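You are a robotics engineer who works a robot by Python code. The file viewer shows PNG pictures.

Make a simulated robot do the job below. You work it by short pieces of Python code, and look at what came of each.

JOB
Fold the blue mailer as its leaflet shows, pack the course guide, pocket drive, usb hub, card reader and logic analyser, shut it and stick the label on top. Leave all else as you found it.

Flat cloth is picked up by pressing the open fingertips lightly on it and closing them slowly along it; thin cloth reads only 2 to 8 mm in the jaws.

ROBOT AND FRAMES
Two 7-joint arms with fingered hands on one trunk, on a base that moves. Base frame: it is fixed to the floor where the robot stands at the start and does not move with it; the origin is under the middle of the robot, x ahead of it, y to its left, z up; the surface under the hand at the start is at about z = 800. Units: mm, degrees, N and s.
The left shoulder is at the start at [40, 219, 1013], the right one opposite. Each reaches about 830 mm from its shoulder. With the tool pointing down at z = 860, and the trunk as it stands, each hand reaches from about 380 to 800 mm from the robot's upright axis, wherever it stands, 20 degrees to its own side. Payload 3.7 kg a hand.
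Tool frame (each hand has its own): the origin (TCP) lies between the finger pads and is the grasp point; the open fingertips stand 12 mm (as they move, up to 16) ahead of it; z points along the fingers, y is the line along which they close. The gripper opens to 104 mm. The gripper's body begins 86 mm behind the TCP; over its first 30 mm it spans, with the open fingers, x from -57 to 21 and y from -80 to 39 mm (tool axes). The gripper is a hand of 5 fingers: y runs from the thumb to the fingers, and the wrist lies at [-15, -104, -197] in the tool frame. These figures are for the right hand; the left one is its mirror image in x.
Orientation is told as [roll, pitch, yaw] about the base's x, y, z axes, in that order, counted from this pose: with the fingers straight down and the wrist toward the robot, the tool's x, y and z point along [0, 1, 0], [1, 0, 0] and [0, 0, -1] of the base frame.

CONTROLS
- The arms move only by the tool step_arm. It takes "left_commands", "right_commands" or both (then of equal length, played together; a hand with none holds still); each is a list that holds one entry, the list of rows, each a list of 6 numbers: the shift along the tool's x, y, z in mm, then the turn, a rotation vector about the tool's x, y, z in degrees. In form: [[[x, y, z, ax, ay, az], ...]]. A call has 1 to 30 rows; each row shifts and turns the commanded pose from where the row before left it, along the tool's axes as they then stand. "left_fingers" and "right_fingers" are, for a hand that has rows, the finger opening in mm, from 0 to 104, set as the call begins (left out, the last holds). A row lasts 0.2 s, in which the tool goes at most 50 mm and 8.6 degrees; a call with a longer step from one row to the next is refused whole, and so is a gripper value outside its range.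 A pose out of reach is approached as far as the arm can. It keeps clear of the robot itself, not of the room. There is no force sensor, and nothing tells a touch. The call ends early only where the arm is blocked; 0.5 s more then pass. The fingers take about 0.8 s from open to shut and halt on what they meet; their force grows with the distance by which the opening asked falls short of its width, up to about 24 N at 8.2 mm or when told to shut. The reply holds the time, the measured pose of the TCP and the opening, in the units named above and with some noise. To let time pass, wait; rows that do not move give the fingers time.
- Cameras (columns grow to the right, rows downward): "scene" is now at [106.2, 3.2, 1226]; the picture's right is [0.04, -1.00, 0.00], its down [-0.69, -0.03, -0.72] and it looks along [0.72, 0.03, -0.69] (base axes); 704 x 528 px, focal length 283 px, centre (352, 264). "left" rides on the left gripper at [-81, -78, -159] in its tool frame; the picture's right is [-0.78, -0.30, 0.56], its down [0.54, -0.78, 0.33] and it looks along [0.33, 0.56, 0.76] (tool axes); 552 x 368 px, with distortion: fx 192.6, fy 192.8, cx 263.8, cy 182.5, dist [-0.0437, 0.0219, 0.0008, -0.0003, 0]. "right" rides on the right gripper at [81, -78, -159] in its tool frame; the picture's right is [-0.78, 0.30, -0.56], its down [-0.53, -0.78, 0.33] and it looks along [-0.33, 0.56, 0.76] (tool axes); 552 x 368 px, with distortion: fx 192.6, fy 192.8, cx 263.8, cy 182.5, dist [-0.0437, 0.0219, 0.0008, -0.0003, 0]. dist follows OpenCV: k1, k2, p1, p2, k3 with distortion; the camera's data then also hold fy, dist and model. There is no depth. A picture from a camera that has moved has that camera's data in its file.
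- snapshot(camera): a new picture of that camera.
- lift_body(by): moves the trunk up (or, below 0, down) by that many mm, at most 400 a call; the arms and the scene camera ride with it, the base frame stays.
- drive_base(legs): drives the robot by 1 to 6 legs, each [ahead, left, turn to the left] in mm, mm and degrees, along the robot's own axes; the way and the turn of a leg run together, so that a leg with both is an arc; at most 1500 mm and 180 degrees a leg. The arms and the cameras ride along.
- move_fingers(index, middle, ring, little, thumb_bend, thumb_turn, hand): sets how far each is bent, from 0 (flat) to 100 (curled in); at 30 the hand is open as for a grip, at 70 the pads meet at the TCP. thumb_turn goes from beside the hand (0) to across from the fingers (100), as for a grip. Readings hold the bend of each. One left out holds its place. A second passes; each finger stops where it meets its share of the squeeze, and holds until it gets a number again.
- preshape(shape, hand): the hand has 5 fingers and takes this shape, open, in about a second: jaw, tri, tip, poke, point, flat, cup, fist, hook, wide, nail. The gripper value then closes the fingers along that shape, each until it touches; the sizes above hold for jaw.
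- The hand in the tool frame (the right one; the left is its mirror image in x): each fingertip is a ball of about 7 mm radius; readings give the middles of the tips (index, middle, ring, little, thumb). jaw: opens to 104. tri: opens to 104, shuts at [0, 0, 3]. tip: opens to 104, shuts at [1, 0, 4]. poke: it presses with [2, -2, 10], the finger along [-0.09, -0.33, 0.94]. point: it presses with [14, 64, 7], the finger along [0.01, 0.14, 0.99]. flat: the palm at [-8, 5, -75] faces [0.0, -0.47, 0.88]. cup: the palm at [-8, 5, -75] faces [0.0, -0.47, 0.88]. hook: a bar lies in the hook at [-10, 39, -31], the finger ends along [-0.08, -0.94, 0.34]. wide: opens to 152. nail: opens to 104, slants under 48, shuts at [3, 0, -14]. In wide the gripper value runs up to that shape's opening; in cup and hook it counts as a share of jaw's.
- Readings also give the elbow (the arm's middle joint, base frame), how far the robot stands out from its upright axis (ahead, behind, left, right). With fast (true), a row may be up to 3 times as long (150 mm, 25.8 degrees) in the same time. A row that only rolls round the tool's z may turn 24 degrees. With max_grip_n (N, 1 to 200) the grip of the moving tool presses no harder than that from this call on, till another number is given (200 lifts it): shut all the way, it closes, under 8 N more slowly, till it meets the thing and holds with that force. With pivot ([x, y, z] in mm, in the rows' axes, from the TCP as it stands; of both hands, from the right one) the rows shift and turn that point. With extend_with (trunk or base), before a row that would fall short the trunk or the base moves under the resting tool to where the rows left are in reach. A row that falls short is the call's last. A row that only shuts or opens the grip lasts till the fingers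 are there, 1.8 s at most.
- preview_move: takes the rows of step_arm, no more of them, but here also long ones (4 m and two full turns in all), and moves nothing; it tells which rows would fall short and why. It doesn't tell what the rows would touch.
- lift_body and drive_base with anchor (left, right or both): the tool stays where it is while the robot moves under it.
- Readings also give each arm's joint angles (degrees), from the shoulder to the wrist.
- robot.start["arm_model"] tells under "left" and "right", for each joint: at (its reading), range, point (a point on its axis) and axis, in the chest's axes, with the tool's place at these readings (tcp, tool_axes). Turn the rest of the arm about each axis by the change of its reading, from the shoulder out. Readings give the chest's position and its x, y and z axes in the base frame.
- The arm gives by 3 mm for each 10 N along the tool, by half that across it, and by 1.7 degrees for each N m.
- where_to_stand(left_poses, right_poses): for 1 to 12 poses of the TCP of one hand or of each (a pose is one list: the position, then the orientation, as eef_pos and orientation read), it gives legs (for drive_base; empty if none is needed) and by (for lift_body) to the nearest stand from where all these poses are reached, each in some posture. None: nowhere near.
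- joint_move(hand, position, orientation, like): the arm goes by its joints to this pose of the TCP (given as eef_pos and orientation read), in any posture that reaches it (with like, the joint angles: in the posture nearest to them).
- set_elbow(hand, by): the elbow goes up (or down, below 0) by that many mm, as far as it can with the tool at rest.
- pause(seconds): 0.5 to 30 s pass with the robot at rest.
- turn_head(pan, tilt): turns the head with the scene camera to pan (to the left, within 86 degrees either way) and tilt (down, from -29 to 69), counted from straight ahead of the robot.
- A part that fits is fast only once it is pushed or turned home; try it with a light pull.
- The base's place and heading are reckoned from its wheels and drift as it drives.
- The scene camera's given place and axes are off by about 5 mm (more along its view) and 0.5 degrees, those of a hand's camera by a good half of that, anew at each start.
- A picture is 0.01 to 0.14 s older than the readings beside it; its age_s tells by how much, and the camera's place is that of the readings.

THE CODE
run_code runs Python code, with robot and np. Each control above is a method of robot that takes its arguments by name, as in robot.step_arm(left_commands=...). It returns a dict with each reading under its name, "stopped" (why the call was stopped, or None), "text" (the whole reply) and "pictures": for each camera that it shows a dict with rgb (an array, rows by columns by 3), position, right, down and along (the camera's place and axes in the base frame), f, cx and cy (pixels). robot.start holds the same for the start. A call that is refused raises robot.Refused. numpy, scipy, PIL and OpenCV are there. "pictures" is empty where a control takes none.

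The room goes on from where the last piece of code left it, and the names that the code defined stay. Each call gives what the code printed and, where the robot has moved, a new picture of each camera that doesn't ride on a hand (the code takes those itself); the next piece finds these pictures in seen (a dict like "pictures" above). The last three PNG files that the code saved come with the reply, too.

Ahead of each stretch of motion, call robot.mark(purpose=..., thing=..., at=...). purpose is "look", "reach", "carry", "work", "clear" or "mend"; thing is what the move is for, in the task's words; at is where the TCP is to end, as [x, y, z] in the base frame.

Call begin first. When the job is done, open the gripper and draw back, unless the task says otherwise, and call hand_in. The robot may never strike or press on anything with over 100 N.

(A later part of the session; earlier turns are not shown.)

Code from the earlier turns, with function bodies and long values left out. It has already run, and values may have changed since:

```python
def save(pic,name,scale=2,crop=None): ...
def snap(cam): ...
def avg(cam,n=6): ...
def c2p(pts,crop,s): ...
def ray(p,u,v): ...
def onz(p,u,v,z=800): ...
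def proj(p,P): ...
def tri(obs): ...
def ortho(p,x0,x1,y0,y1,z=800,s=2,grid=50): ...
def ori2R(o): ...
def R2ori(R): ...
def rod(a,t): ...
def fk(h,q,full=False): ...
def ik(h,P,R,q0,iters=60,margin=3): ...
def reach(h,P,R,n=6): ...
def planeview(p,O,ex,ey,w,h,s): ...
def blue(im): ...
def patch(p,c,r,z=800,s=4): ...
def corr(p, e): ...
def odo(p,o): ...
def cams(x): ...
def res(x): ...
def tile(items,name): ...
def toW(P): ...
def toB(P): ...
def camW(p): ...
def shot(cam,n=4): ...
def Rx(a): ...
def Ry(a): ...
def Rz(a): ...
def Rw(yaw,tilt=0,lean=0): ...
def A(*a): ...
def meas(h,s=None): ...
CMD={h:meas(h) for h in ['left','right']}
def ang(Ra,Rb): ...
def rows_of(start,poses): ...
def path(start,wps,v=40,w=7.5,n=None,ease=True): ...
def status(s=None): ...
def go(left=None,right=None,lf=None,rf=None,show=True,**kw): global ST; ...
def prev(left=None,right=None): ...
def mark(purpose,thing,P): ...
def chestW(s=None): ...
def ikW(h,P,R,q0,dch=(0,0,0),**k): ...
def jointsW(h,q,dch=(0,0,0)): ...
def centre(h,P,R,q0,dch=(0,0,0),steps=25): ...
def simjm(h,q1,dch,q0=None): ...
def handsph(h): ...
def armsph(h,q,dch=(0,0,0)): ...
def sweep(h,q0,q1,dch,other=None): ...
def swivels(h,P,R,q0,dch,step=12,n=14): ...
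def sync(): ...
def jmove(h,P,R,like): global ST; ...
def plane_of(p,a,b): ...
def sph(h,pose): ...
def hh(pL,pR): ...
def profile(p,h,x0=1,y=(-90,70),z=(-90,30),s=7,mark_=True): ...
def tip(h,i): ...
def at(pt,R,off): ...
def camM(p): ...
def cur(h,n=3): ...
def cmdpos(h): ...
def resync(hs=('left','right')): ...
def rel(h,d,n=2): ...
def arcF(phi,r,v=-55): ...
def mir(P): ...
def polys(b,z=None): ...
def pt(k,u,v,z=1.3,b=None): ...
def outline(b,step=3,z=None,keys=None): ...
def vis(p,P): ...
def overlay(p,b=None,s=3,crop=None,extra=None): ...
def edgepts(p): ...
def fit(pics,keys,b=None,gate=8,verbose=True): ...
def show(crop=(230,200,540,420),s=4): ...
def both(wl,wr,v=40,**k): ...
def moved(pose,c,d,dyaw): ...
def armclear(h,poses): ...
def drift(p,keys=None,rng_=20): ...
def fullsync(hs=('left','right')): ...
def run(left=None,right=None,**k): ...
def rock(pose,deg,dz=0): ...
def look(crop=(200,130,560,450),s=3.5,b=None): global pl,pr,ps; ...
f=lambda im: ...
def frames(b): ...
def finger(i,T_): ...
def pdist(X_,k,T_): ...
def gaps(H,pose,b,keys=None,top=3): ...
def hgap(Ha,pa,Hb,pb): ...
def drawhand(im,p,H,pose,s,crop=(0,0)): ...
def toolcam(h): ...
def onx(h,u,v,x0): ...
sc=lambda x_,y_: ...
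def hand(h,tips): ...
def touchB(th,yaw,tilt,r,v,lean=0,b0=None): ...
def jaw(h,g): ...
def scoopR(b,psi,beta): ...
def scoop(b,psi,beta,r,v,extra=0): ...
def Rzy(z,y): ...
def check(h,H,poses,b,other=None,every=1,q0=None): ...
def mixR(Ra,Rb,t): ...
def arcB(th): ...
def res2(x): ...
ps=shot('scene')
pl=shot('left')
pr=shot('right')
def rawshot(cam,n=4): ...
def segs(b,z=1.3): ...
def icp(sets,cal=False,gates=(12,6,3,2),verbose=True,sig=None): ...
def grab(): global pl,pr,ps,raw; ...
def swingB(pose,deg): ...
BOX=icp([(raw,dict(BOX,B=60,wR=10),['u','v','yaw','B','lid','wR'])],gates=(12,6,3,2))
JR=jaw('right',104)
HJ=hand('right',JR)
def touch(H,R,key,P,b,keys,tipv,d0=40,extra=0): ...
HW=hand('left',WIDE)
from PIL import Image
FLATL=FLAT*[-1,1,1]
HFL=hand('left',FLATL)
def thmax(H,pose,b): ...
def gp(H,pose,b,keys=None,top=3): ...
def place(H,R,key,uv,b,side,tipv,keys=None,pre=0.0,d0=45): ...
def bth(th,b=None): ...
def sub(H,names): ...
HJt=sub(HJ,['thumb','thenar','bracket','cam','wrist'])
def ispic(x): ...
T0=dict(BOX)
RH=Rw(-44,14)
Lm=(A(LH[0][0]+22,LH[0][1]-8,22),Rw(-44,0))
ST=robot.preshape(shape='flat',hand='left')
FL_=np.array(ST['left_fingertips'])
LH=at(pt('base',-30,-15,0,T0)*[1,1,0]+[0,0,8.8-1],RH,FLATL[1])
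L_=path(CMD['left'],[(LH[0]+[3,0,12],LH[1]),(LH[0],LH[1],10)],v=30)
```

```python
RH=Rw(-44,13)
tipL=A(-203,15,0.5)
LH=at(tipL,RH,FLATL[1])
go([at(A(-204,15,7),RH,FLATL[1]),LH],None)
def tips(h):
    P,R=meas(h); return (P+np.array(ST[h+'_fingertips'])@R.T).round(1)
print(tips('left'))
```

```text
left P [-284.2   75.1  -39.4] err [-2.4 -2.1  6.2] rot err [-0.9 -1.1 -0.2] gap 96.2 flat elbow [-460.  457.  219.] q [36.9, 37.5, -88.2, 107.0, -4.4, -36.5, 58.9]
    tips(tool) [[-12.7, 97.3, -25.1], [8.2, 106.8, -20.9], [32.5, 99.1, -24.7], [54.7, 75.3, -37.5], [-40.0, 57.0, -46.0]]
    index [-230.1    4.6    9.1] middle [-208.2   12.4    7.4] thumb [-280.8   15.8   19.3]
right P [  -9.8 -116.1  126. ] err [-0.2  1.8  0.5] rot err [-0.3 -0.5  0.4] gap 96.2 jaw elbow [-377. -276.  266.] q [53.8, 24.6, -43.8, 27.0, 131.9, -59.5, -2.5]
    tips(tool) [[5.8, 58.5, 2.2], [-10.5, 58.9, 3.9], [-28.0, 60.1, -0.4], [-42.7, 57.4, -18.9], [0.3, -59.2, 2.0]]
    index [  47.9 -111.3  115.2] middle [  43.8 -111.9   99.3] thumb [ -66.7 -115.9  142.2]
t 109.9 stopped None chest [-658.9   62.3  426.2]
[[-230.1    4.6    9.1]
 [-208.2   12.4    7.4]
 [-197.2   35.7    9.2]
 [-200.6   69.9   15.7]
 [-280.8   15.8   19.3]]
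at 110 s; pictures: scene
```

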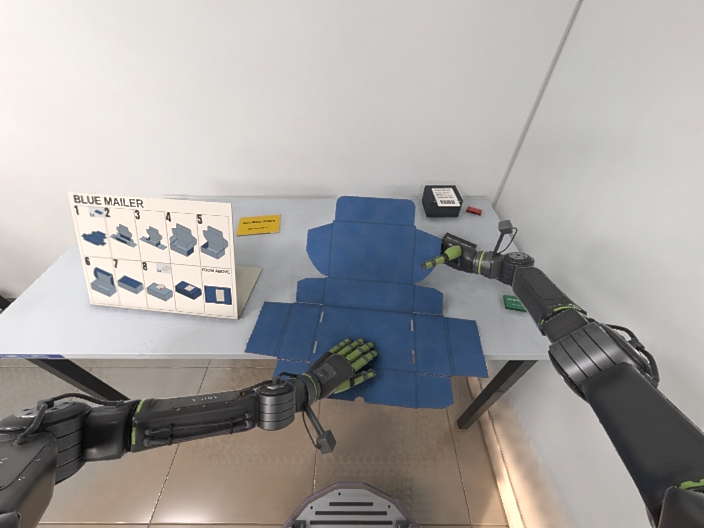

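```python
grab(); r_=fit([ps,pl,pr],['u','v','yaw','B'],BOX); BOX.update(r_); T0=dict(BOX)
def sweep(spec,T0):
    out=[]
    for th,psi,beta,r_,v_ in spec:
        b_=dict(T0,B=th,lid=min(3,148-th),wR=10)
        R_=scoopR(dict(b_,lid=0),psi,beta)
        key='lid' if r_>78 else 'B'
        pose=place(HJ,R_,key,(82+r_,v_),b_,-1,JR[1],keys=['B','lid'] if th>=100 else ['B','lid','wR'])
        out.append((th,pose))
    return out
spec=[(60,2,-8,160,-128),(75,-2,-6,145,-120),(88,-8,-12,130,-110),(100,-14,-24,112,-102),(115,-16,-40,98,-100),(130,-14,-56,86,-98),(145,-10,-70,76,-95),(160,-5,-83,68,-92),(174,0,-92,64,-90)]
SW=sweep(spec,T0)
Rp=CMD['right'][1]
for th,pose in SW:
    print(th,pose[0].round(),round(ang(Rp,pose[1])),gp(HJ,pose,dict(T0,B=th,lid=min(3,148-th),wR=10),None,2)); Rp=pose[1]
R_=path(CMD['right'],[p for t,p in SW[:3]],v=28)
print(len(R_),armclear('right',R_))
mark('work','blue mailer: fold the back wall up',SW[-1][1][0])
run(None,R_)
grab(); BOX.update(B=88)
r_=fit([ps,pl,pr],['u','v','yaw','B','lid'],BOX); BOX.update(r_)
Image.fromarray(overlay(ps,BOX,3,(190,130,560,430))).save('a.png'); Image.fromarray(overlay(pr,BOX,2)).save('b.png')
```

```text
{'u': -176.8, 'v': 26.6, 'yaw': -5.9, 'B': 42.1} n [631, 812, 464] median px [0.46, 0.72, 0.5]
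60 [ -73. -125.  175.] 19 [(-0.2, 'wR', 'middle3', (242, -127, -7)), (6.7, 'lid', 'middle3', (242, -128, -5))]
75 [-117. -110.  164.] 16 [(-0.1, 'wR', 'index1', (248, -189, -8)), (4.0, 'lid', 'middle3', (227, -120, -10))]
88 [-152. -101.  145.] 15 [(0.0, 'wR', 'palm', (243, -196, -6)), (1.5, 'lid', 'middle3', (212, -110, -9))]
100 [-175. -100.  119.] 16 [(0.0, 'lid', 'middle3', (194, -102, -7)), (2.8, 'wR', 'ring3', (178, -108, -8))]
115 [-192. -109.   93.] 19 [(0.0, 'lid', 'middle3', (180, -100, -7)), (3.3, 'B', 'ring3', (165, -107, -9))]
130 [-197. -117.   69.] 19 [(0.0, 'lid', 'middle3', (168, -98, -7)), (3.2, 'B', 'middle3', (168, -98, -7))]
145 [-194. -122.   48.] 19 [(0.0, 'B', 'middle3', (158, -95, -7)), (0.2, 'lid', 'middle3', (158, -95, -7))]
160 [-187. -123.   33.] 19 [(-0.2, 'lid', 'index3', (169, -91, -7)), (0.5, 'B', 'middle3', (150, -92, -8))]
174 [-183. -122.   23.] 17 [(-0.4, 'lid', 'index3', (167, -90, -7)), (1.0, 'B', 'middle3', (146, -90, -8))]
8 (array([156., 142., 121., 109., 104., 104., 106., 108.]), array([ 22.,  44., -32.,  80., 135., -43.,  -5.]))
left P [-282.8   75.8  -39.3] err [-1.  -1.4  6.3] rot err [-1.2 -1.4 -0.3] gap 96.2 flat elbow [-460.  457.  219.] q [36.8, 37.5, -88.0, 106.9, -4.7, -36.1, 58.9]
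    tips(tool) [[-11.8, 96.0, -24.4], [9.7, 106.5, -18.7], [32.6, 98.2, -24.3], [54.7, 75.3, -37.5], [-40.0, 57.0, -46.0]]
    index [-229.2    6.8    8.8] middle [-205.9   14.1    6. ] thumb [-279.8   16.9   19.7]
right P [-152.7 -101.4  143.4] err [-0.4 -0.3 -1.1] rot err [ 0.1 -0.5 -0.1] gap 96.2 jaw elbow [-517. -367.  216.] q [21.6, 44.0, -31.9, 80.7, 135.6, -43.2, -5.3]
    tips(tool) [[5.8, 50.4, 4.9], [-10.5, 58.9, 3.9], [-28.0, 60.1, -0.4], [-42.7, 57.4, -18.9], [0.3, -59.2, 2.0]]
    index [-103.   -90.6  145.8] middle [-95.1 -92.9 129.3] thumb [-211.7 -105.6  146.6]
t 118.9 stopped None chest [-660.4   61.4  426.5]
{'u': -178.5, 'v': 27.7, 'yaw': -6.1, 'B': 89.5, 'lid': 2.4} n [601, 586, 337] median px [0.66, 0.83, 0.66]
at 124 s; pictures: scene, a.png, b.png
```

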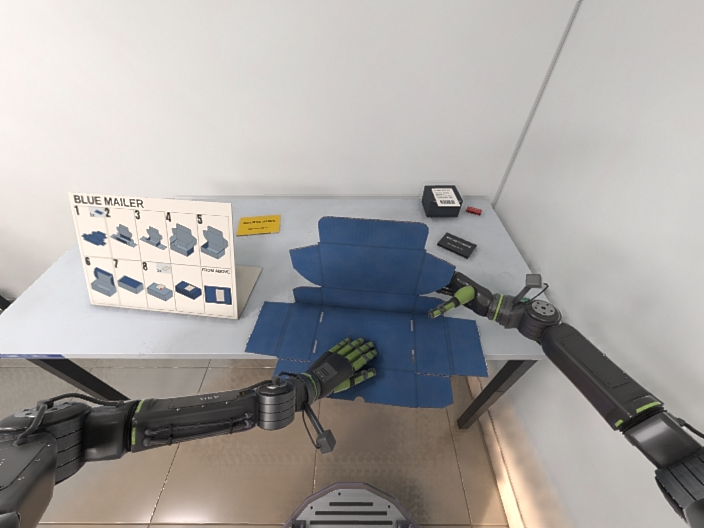

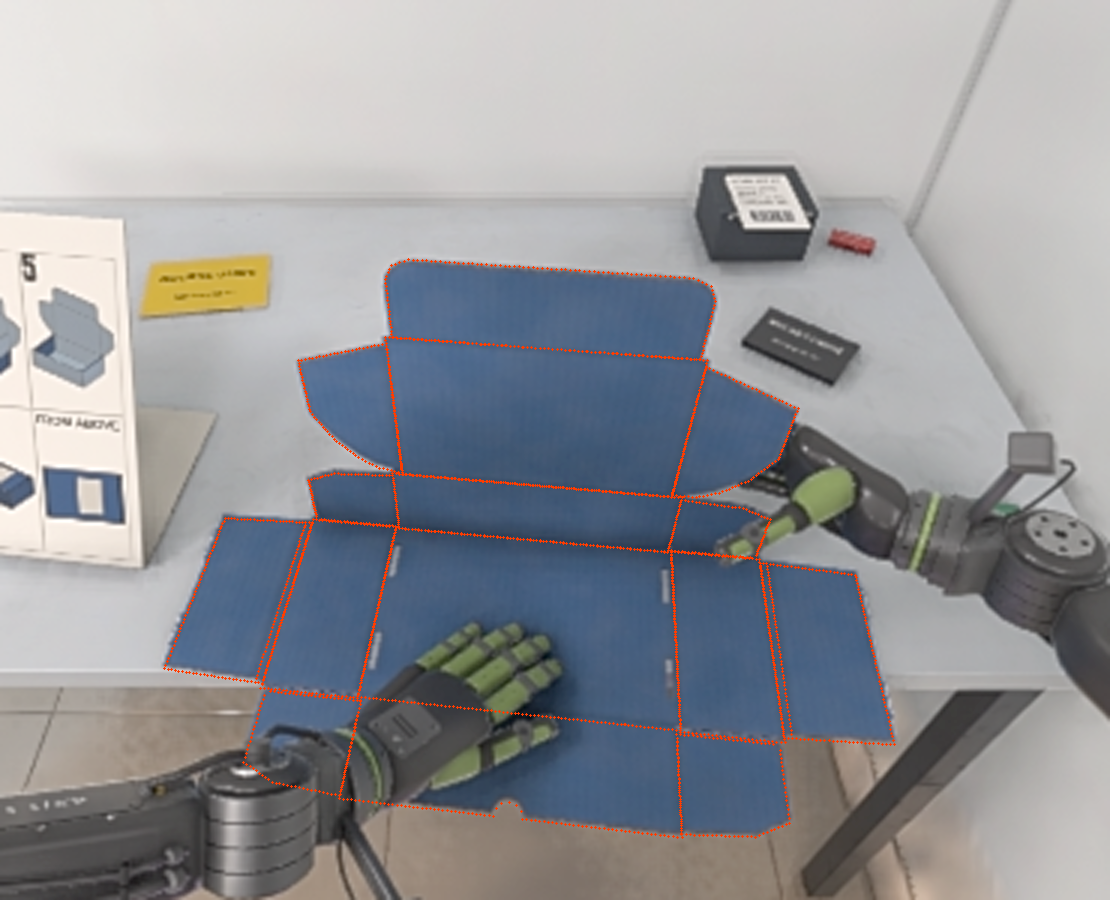

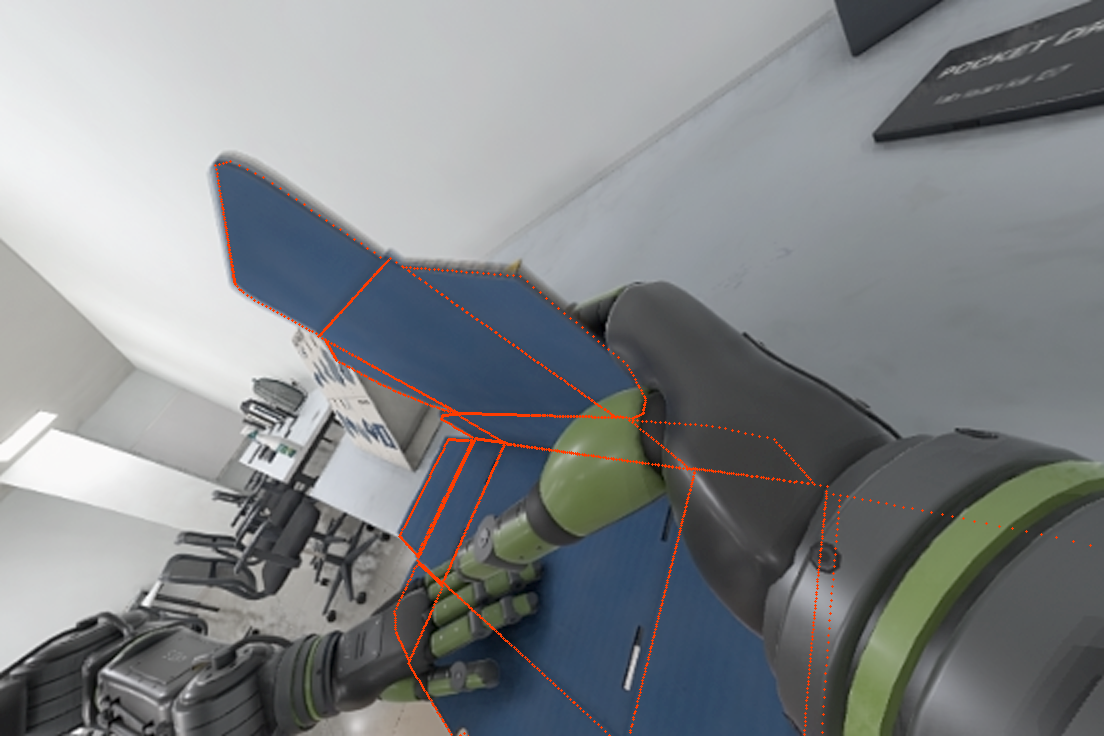

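```python
ims=[]
for i_ in range(3):
    s_=robot.snapshot(camera='right'); ims.append(s_['pictures']['right']['rgb'][50:250,80:380]); print(s_.get('time_s'), np.array(s_.get('right_fingertips',[0])).round(1).tolist(), s_.get('right_finger_gap'))
Image.fromarray(np.hstack(ims)).resize((1800,400)).save('a.png')
print([k for k in ST.keys()])
print(ST['text'][:1800])
```

```text
None [0] None
None [0] None
None [0] None
['stopped', 'text', 'time_s', 'left_eef_pos', 'left_orientation', 'left_finger_gap', 'left_shape', 'left_bend', 'left_fingertips', 'left_joint angles', 'left_elbow', 'right_eef_pos', 'right_orientation', 'right_finger_gap', 'right_shape', 'right_bend', 'right_fingertips', 'right_joint angles', 'right_elbow', "right joints allow a turn about the tool's z of", 'trunk travel left (down, up)', 'robot x, y, heading', 'stands out', 'chest position', 'chest axes', 'head pan, tilt', 'pictures']
time_s: 118.9
left_eef_pos: [63.3, 80.6, 761.7]
left_orientation: [0.1, -14.8, -37.5]
left_finger_gap: 96.2
left_shape: flat
left_bend: [0.0, 0.0, 0.0, 0.0, 70.0, 0.0]
left_fingertips: [[-11.8, 96.0, -24.4], [9.7, 106.5, -18.7], [32.6, 98.2, -24.3], [54.7, 75.3, -37.5], [-40.0, 57.0, -46.0]]
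left_joint angles: [36.8, 37.5, -88.0, 106.9, -4.7, -36.1, 58.9]
left_elbow: [-157.9, 438.2, 1019.8]
right_eef_pos: [213.6, -79.9, 944.4]
right_orientation: [82.6, 3.1, 12.8]
right_finger_gap: 96.2
right_shape: jaw
right_bend: [36.0, 30.0, 30.0, 30.0, 33.0, 97.0]
right_fingertips: [[5.8, 50.4, 4.9], [-10.5, 58.9, 3.9], [-28.0, 60.1, -0.4], [-42.7, 57.4, -18.9], [0.3, -59.2, 2.0]]
right_joint angles: [21.6, 44.0, -31.9, 80.7, 135.6, -43.2, -5.3]
right_elbow: [-116.5, -386.6, 1016.6]
right joints allow a turn about the tool's z of: [140.0, -70.0]
trunk travel left (down, up): [-466.0, 5.0]
robot x, y, heading: [-314.8, 24.2, 6.6]
stands out: [588.0, 294.0, 457.0, 508.0]
chest position: [-309.9, 21.2, 1227.5]
chest axes: [[0.993, 0.118, -0.0008], [-0.118, 0.993, 0.0007], [0.0009, -0.0006, 1.0]]
head pan, tilt: [0.1, 44.9]
at 125 s; pictures: a.png
```

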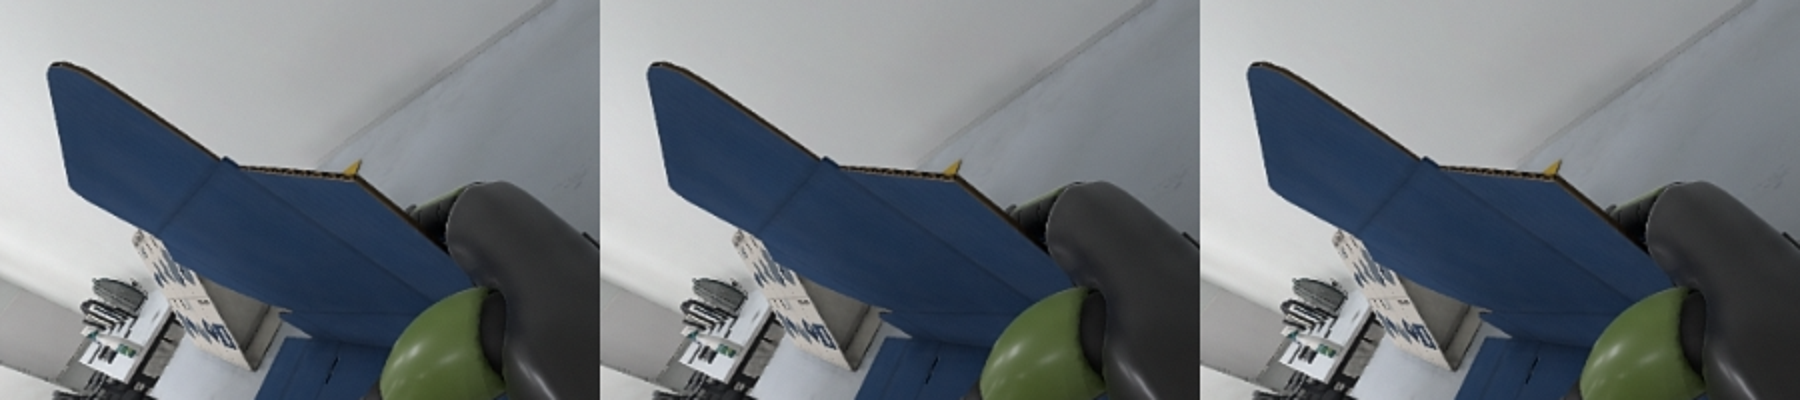

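```python
R_=path(CMD['right'],[p for t,p in SW[3:8]]+[(SW[8][1][0]+[0,0,3],SW[8][1][1],10)],v=25)
print(len(R_),armclear('right',R_))
mark('work','blue mailer: fold the back wall over so that it keeps upright',SW[-1][1][0])
run(None,R_)
print(tips('right'))
grab(); BOX.update(B=170,lid=-22)
Image.fromarray(overlay(ps,BOX,3,(190,200,560,480))).save('a.png'); Image.fromarray(overlay(pr,BOX,2)).save('b.png');  Image.fromarray(overlay(pl,BOX,2)).save('c.png')
```

```text
16 (array([110., 112., 116., 120., 125., 131., 137., 144., 149., 153., 154., 154., 152., 147., 141., 138.]), array([ 47.,  38., -55.,  74.,  91., -73., -62.]))
left P [-283.2   74.6  -39.8] err [-1.4 -2.6  5.8] rot err [-0.9 -1.4 -0.2] gap 96.2 flat elbow [-462.  454.  216.] q [37.1, 37.3, -88.1, 106.6, -4.3, -36.3, 58.8]
    tips(tool) [[-11.8, 96.0, -24.4], [12.0, 106.1, -18.9], [32.6, 98.2, -24.3], [54.7, 75.3, -37.5], [-40.0, 57.0, -46.0]]
    index [-229.3    5.5    8. ] middle [-204.7   14.8    5.3] thumb [-280.    15.3   18.9]
right P [-176.  -120.5   48.8] err [ 7.1  1.9 23.2] rot err [ 5.3 -2.3 -0.4] gap 101.8 jaw elbow [-429. -345.  261.] q [46.4, 39.3, -51.9, 74.8, 95.3, -72.0, -64.7]
    tips(tool) [[1.3, 60.2, 1.7], [-11.3, 59.6, 3.8], [-28.0, 60.1, -0.4], [-42.7, 57.4, -18.9], [0.3, -58.7, 1.9]]
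    index [-171.   -60.5   50.9] middle [-158.8  -62.2   47.8] thumb [-182.6 -178.6   43.3]
t 128.3 stopped None chest [-664.    59.4  427.5]
[[-171.   -60.5   50.9]
 [-158.8  -62.2   47.8]
 [-141.8  -63.7   50.8]
 [-126.3  -69.1   67.9]
 [-182.6 -178.6   43.3]]
at 128 s; pictures: scene, a.png, b.png, c.png
```

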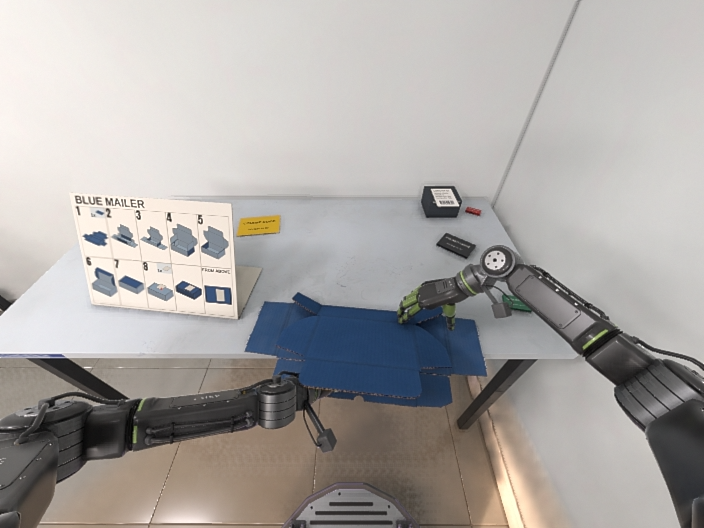

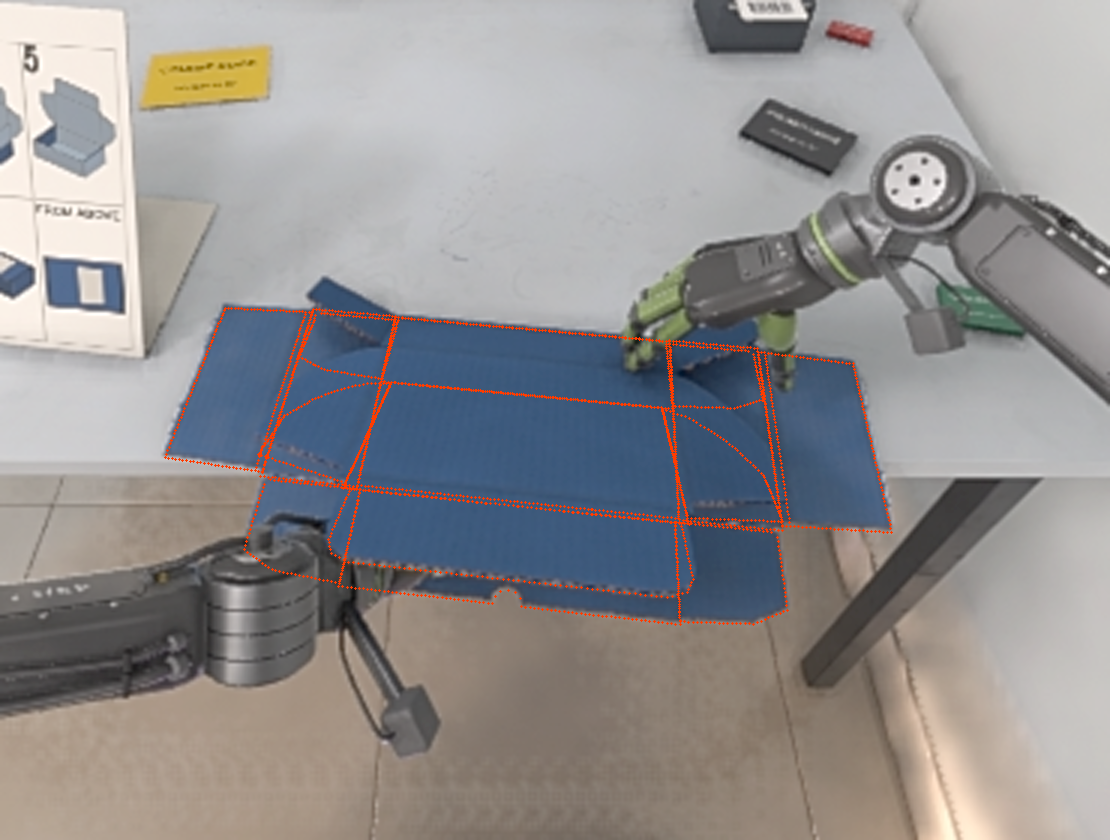

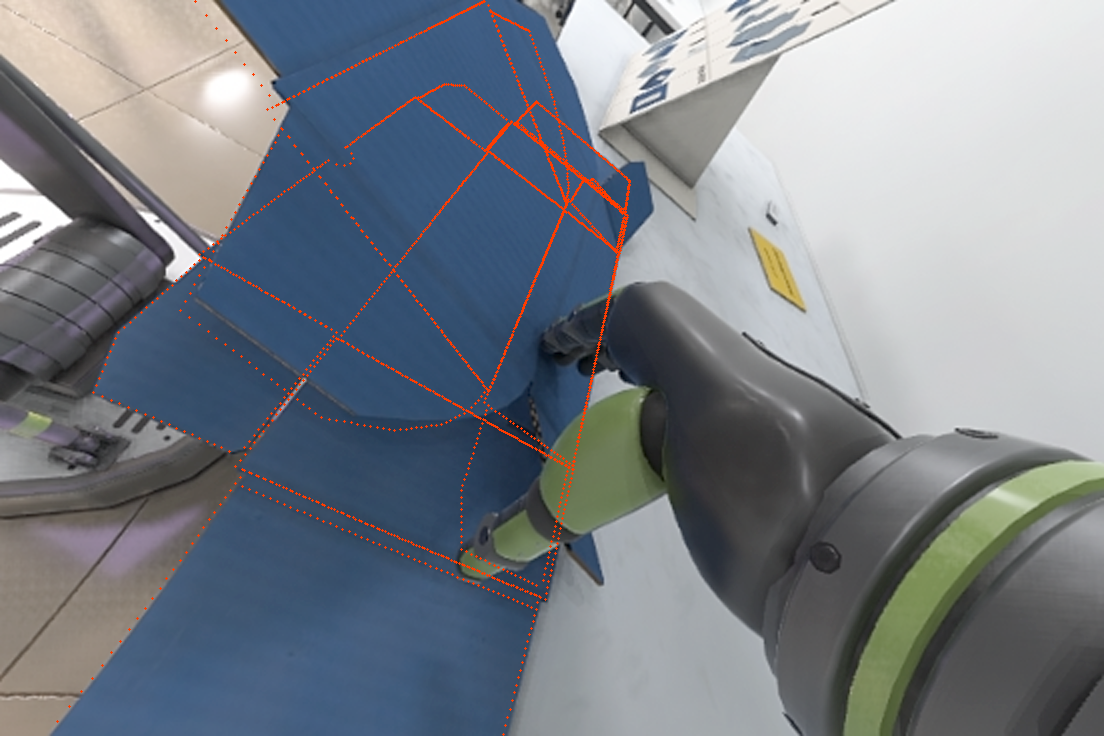

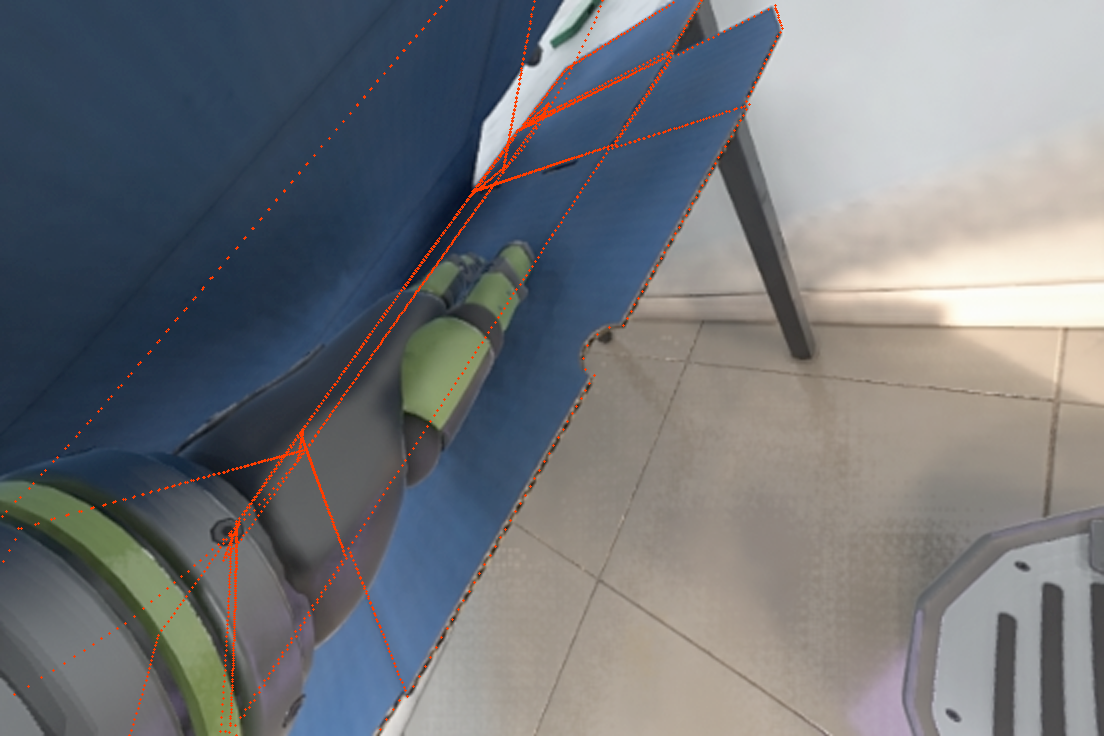

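```python
pics_deep=[ps,pl,pr]; raw_deep=raw
Pm,Rm=meas('right')
mark('mend','blue mailer: ease the pressure on the back wall',Pm)
go(None,[(CMD['right'][0]*0.3+Pm*0.7,mixR(CMD['right'][1],Rm,0.7)),(Pm+[0,0,0],Rm)])
print(tips('right'))
b_=dict(BOX,B=145,lid=-5,eBL=-35,eBR=-35)
r_=fit(pics_deep,['B','lid','tuck','eBL','eBR'],b_)
grab()
r2_=fit([ps,pl,pr],['u','v','yaw','B','lid','tuck','eBL','eBR'],r_)
Image.fromarray(overlay(pics_deep[0],r_,3,(190,200,560,480))).save('a.png'); Image.fromarray(overlay(ps,r2_,3,(190,200,560,480))).save('b.png');  Image.fromarray(overlay(pr,r2_,2)).save('c.png')
```

```text
left P [-282.2   76.8  -39.9] err [-0.4 -0.4  5.7] rot err [-1.2 -1.5 -0.3] gap 96.2 flat elbow [-462.  460.  218.] q [36.8, 37.5, -88.0, 106.9, -4.8, -36.2, 58.9]
    tips(tool) [[-11.8, 96.0, -24.4], [8.5, 105.7, -20.4], [32.6, 98.2, -24.3], [54.7, 75.3, -37.5], [-40.0, 57.0, -46.0]]
    index [-228.7    7.8    8.3] middle [-207.    15.1    7. ] thumb [-279.3   17.8   19.1]
right P [-172.2 -115.9   53.5] err [3.8 4.6 4.7] rot err [ 1.1 -0.9 -0.4] gap 101.9 jaw elbow [-431. -349.  259.] q [45.5, 40.1, -50.8, 76.6, 95.6, -71.0, -64.6]
    tips(tool) [[3.4, 55.4, 3.3], [-10.7, 58.6, 4.7], [-28.0, 60.1, -0.4], [-42.7, 57.4, -18.9], [-0.6, -59.7, 2.1]]
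    index [-169.6  -60.4   55. ] middle [-155.4  -58.6   53. ] thumb [-178.3 -174.9   46.5]
t 129.2 stopped None chest [-659.6   62.1  427.5]
[[-169.6  -60.4   55. ]
 [-155.4  -58.6   53. ]
 [-137.8  -59.4   57.1]
 [-122.5  -65.2   74.4]
 [-178.3 -174.9   46.5]]
{'B': 150.7, 'lid': -8.0, 'tuck': 0.6, 'eBL': -29.0, 'eBR': -27.3} n [356, 471, 393] median px [0.99, 0.74, 0.68]
{'u': -179.4, 'v': 26.0, 'yaw': -6.4, 'B': 148.0, 'lid': -0.9, 'tuck': 0.6, 'eBL': -24.8, 'eBR': -23.3} n [364, 448, 485] median px [1.11, 0.8, 0.58]
at 129 s; pictures: scene, a.png, b.png, c.png
```

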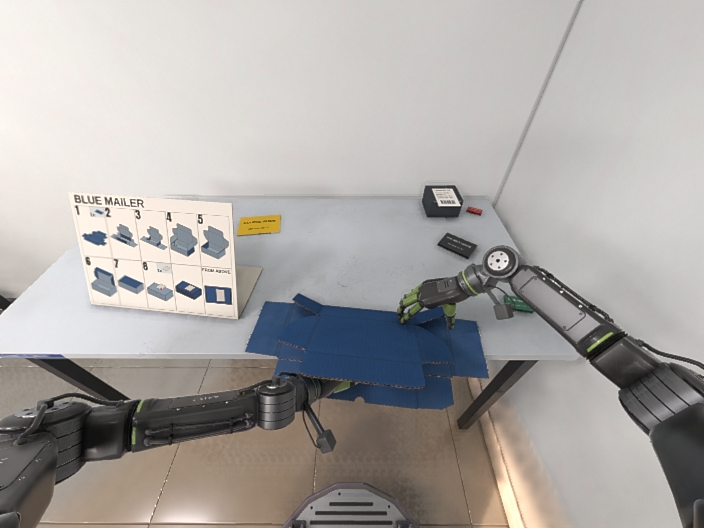

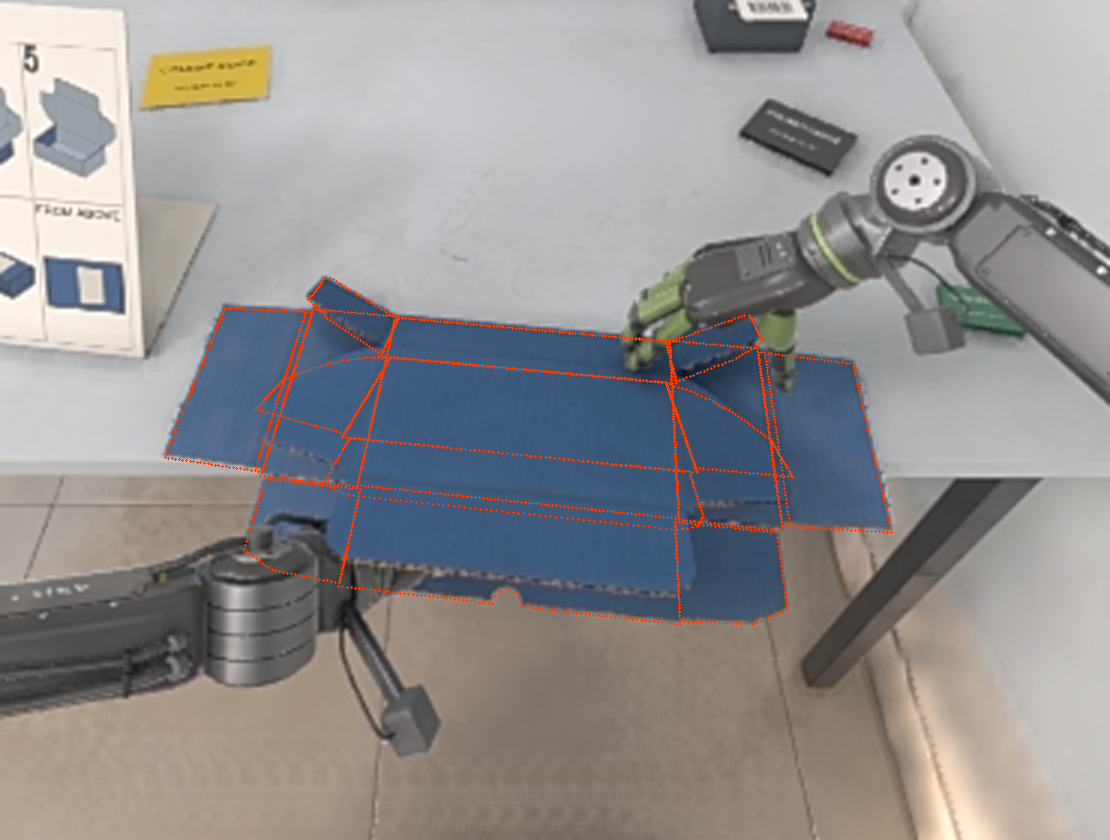

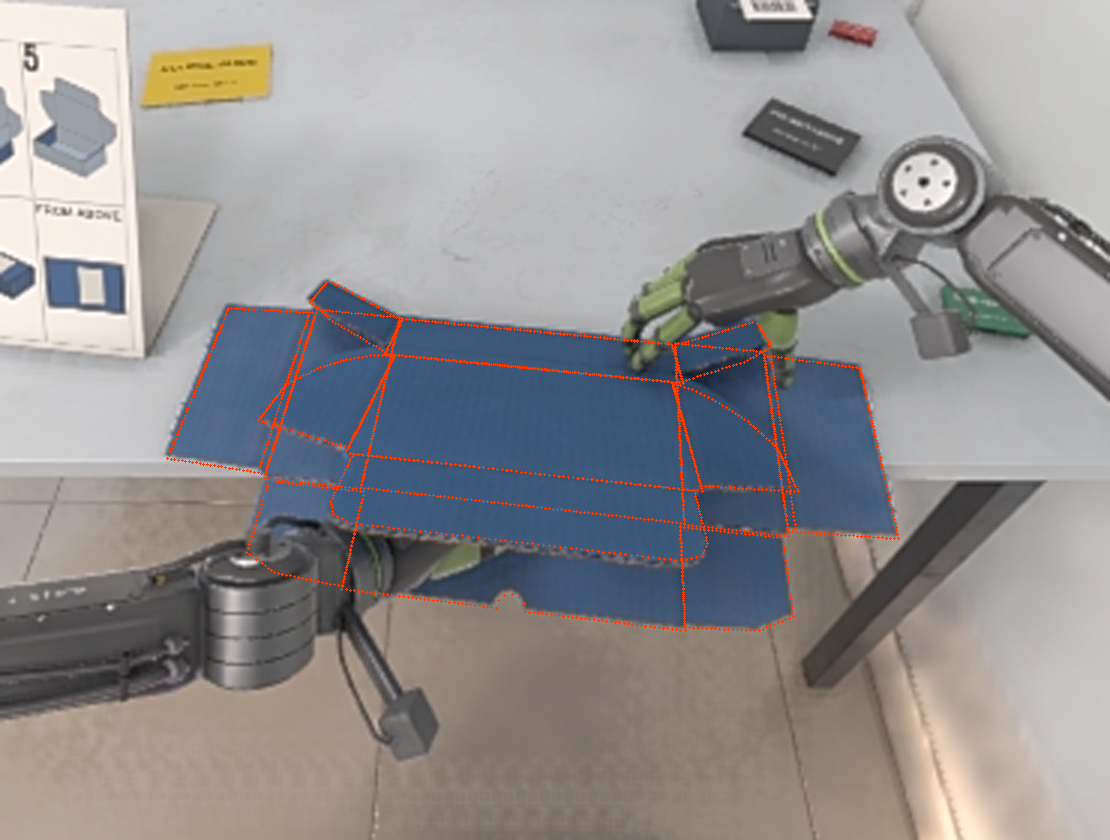

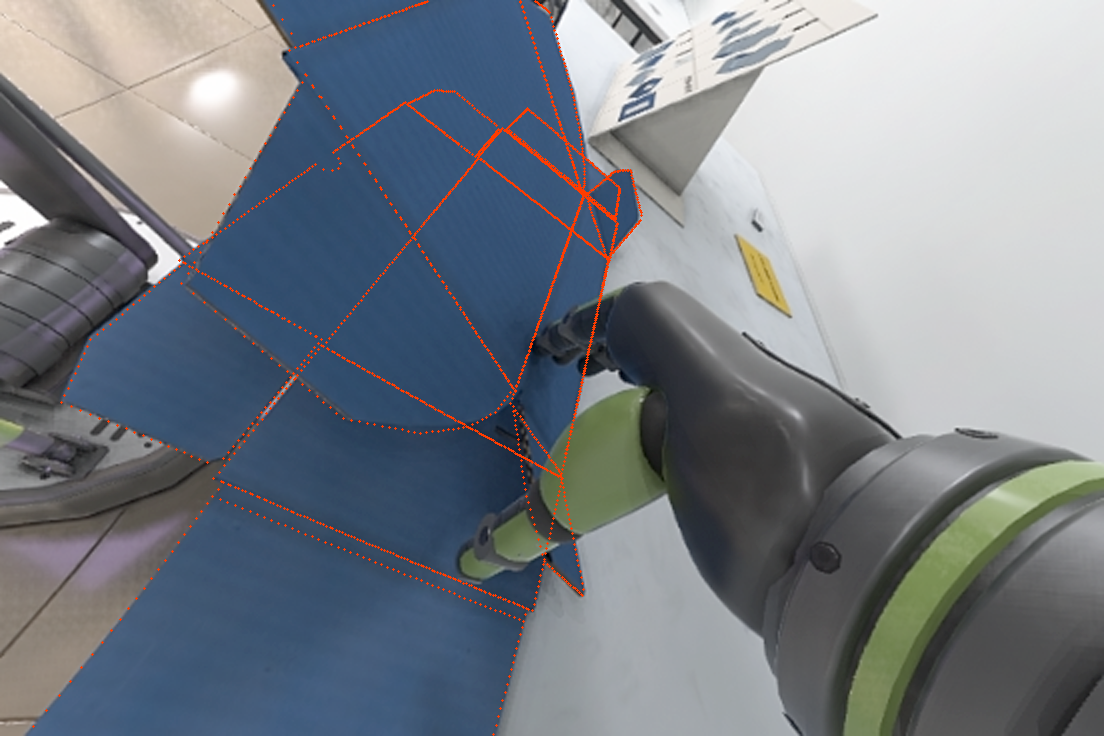

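```python
BOX.update(r2_)
R_=path(CMD['right'],[SW[6][1],SW[5][1],SW[4][1],SW[3][1]],v=25)
for th in (100,110,120): print(th,[gp(HJt,p_,dict(BOX,B=th,lid=0,eBL=-15,eBR=-15),['B','lid','wR','eBR'],1)[0][:3] for p_ in R_[::2]])
mark('clear','blue mailer: let the back wall come up',SW[3][1][0])
run(None,R_)
robot.pause(seconds=0.5)
grab(); BOX.update(B=100,lid=2,eBL=-8,eBR=-8)
r_=fit([ps,pl,pr],['u','v','yaw','B','lid','eBL','eBR'],BOX); BOX.update(r_)
print(gp(HJ,meas('right'),BOX))
Image.fromarray(overlay(ps,BOX,3,(190,150,560,450))).save('a.png'); Image.fromarray(overlay(pr,BOX,2)).save('b.png')
```

```text
100 [(-2.8, 'wR', 'wrist'), (7.6, 'wR', 'thenar'), (12.0, 'wR', 'thenar'), (18.5, 'wR', 'thenar'), (20.2, 'wR', 'thenar'), (20.3, 'wR', 'thenar'), (17.4, 'wR', 'thenar')]
110 [(-15.8, 'wR', 'thenar'), (-9.4, 'wR', 'thenar'), (3.5, 'wR', 'thenar'), (12.1, 'wR', 'thenar'), (13.8, 'wR', 'thenar'), (12.4, 'wR', 'thenar'), (6.9, 'wR', 'thenar')]
120 [(2.7, 'wR', 'thenar'), (7.3, 'wR', 'thenar'), (14.7, 'wR', 'thenar'), (19.4, 'wR', 'thenar'), (16.6, 'wR', 'thenar'), (8.1, 'wR', 'thenar'), (-3.9, 'wR', 'thumb2')]
left P [-283.7   75.3  -40.9] err [-1.9 -1.9  4.7] rot err [-1.  -1.6 -0.7] gap 96.2 flat elbow [-462.  460.  218.] q [36.8, 37.5, -88.2, 106.9, -4.8, -35.9, 58.8]
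    tips(tool) [[-11.8, 96.0, -24.4], [10.6, 107.3, -20.6], [32.6, 98.2, -24.3], [54.7, 75.3, -37.5], [-40.0, 57.0, -46.0]]
    index [-230.6    5.9    7.1] middle [-206.4   13.4    6.5] thumb [-281.2   16.1   17.9]
right P [-175.4 -100.   116.8] err [-0.2  0.4 -2.4] rot err [-0.2 -0.5  0. ] gap 101.8 jaw elbow [-500. -359.  213.] q [25.5, 42.3, -34.1, 73.6, 132.5, -55.5, -18.2]
    tips(tool) [[6.2, 60.0, 3.4], [-10.7, 58.6, 4.7], [-28.0, 60.1, -0.4], [-42.7, 57.4, -18.9], [-0.6, -59.7, 2.1]]
    index [-120.2  -77.3  125.9] middle [-119.3  -81.   109.3] thumb [-232.7 -116.1  111.4]
t 133.3 stopped None chest [-661.4   62.2  426.1]
{'u': -180.0, 'v': 24.4, 'yaw': -7.7, 'B': 95.2, 'lid': 4.8, 'eBL': -5.8, 'eBR': -8.3} n [530, 616, 451] median px [0.95, 0.97, 1.17]
[(-2.9, 'lid', 'middle3', (192, -97, -4)), (-0.1, 'wR', 'palm', (233, -191, -13)), (7.3, 'B', 'little3', (167, -125, -12))]
at 134 s; pictures: scene, a.png, b.png
```

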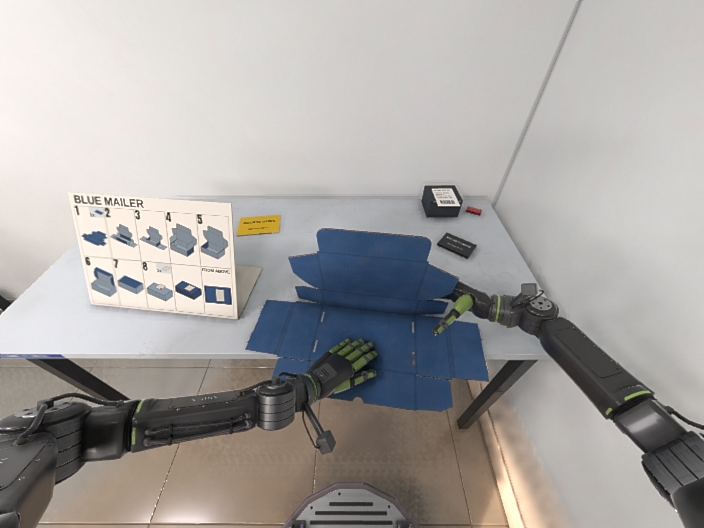

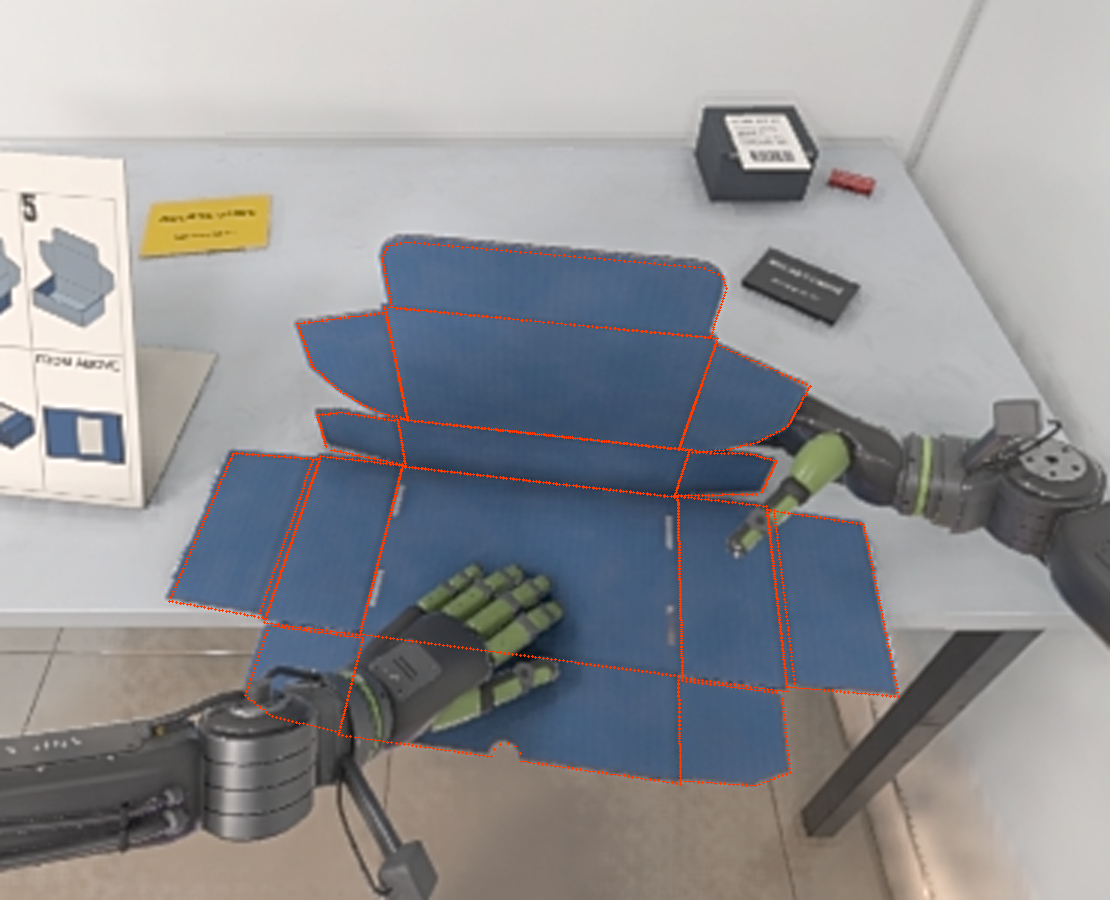

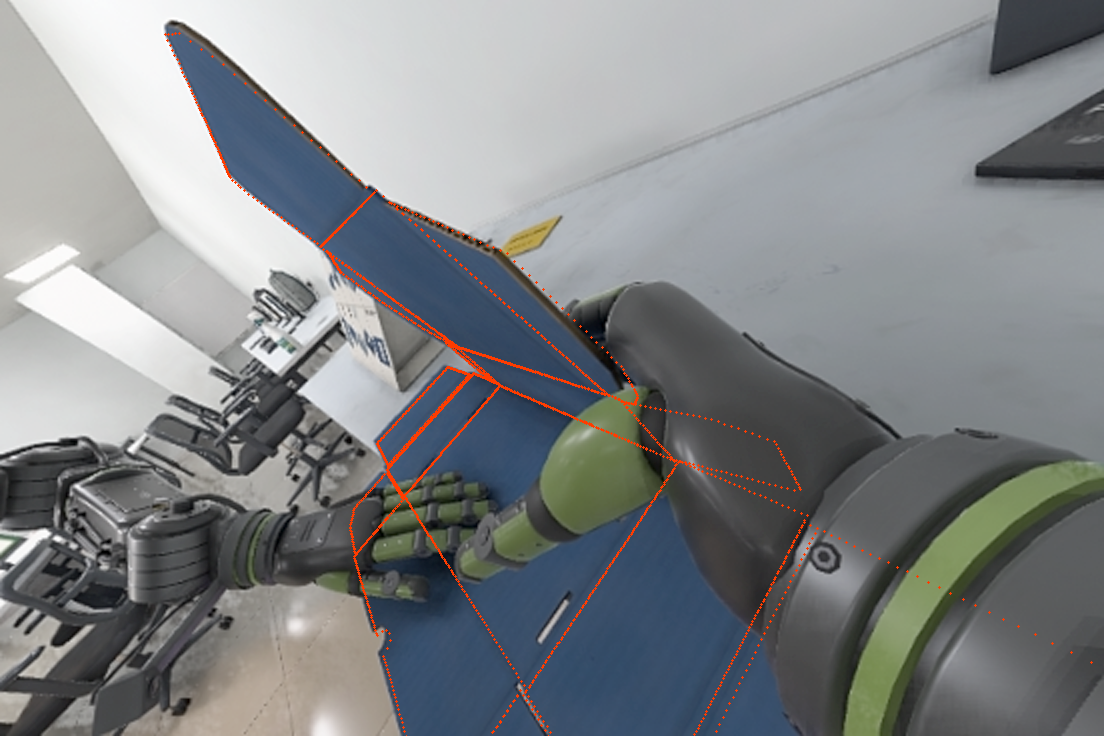

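```python
T0=dict(BOX,eBL=-7,eBR=-7)
S2=sweep([(88,-8,-12,130,-115),(72,-6,-14,145,-130),(56,-4,-22,150,-140)],T0)
R_=path(CMD['right'],[p for t,p in S2],v=28)
print(len(R_),armclear('right',R_),gaps(HJ,R_[-1],dict(T0,B=56,lid=0)))
mark('clear','blue mailer: let the back wall stand free',R_[-1][0])
run(None,R_)
robot.pause(seconds=0.5)
grab(); BOX.update(B=68,lid=1,eBL=-7,eBR=-7)
r_=fit([ps,pl,pr],['B','lid'],BOX,gate=25); r_=fit([ps,pl,pr],['u','v','yaw','B','lid','eBL','eBR'],r_); BOX.update(r_)
print(gp(HJ,meas('right'),BOX))
Image.fromarray(overlay(ps,BOX,3,(190,130,560,430))).save('a.png'); Image.fromarray(overlay(pr,BOX,2)).save('b.png')
```

```text
9 (array([111., 105., 101.,  96.,  96., 104., 120., 109., 104.]), array([ 53.,  32., -47.,  30., 138., -78.,  18.])) [(-4.2, 'wR', 'middle3', (232, -140, -3)), (17.2, 'lid', 'index3', (249, -140, 1)), (39.4, 'eBR', 'little3', (202, -165, -1))]
left P [-282.    74.7  -40.3] err [-0.2 -2.5  5.3] rot err [-1.  -1.5 -0.5] gap 96.2 flat elbow [-461.  458.  216.] q [36.8, 37.5, -88.1, 106.9, -4.9, -36.0, 58.8]
    tips(tool) [[-11.8, 96.0, -24.4], [11.2, 105.2, -19.7], [32.6, 98.2, -24.3], [54.7, 75.3, -37.5], [-40.0, 57.0, -46.0]]
    index [-228.7    5.5    7.8] middle [-205.4   14.8    5.7] thumb [-279.3   15.6   18.5]
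right P [ -75.4 -155.8  161.3] err [-1.3  0.6 -2.7] rot err [-0.3 -0.2  0.1] gap 101.8 jaw elbow [-396. -313.  266.] q [51.6, 32.7, -45.1, 32.3, 136.5, -77.5, 18.2]
    tips(tool) [[6.2, 60.0, 3.4], [-10.7, 58.6, 4.7], [-28.0, 60.1, -0.4], [-42.7, 57.4, -18.9], [-0.6, -59.7, 2.1]]
    index [ -24.7 -136.4  134.6] middle [ -35.6 -135.5  121.6] thumb [-123.8 -169.7  193.3]
t 136.2 stopped None chest [-660.3   61.1  427.1]
{'B': 74.0, 'lid': -2.8} n [637, 595, 262] median px [0.82, 1.01, 0.73]
{'u': -178.4, 'v': 24.7, 'yaw': -7.6, 'B': 74.6, 'lid': -3.1, 'eBL': -5.7, 'eBR': -7.5} n [637, 595, 264] median px [0.51, 0.87, 0.49]
[(33.3, 'wR', 'thumb2', (266, -220, 28)), (41.6, 'lid', 'middle3', (223, -140, -41)), (43.5, 'eBR', 'little3', (190, -170, -36))]
at 137 s; pictures: scene, a.png, b.png
```

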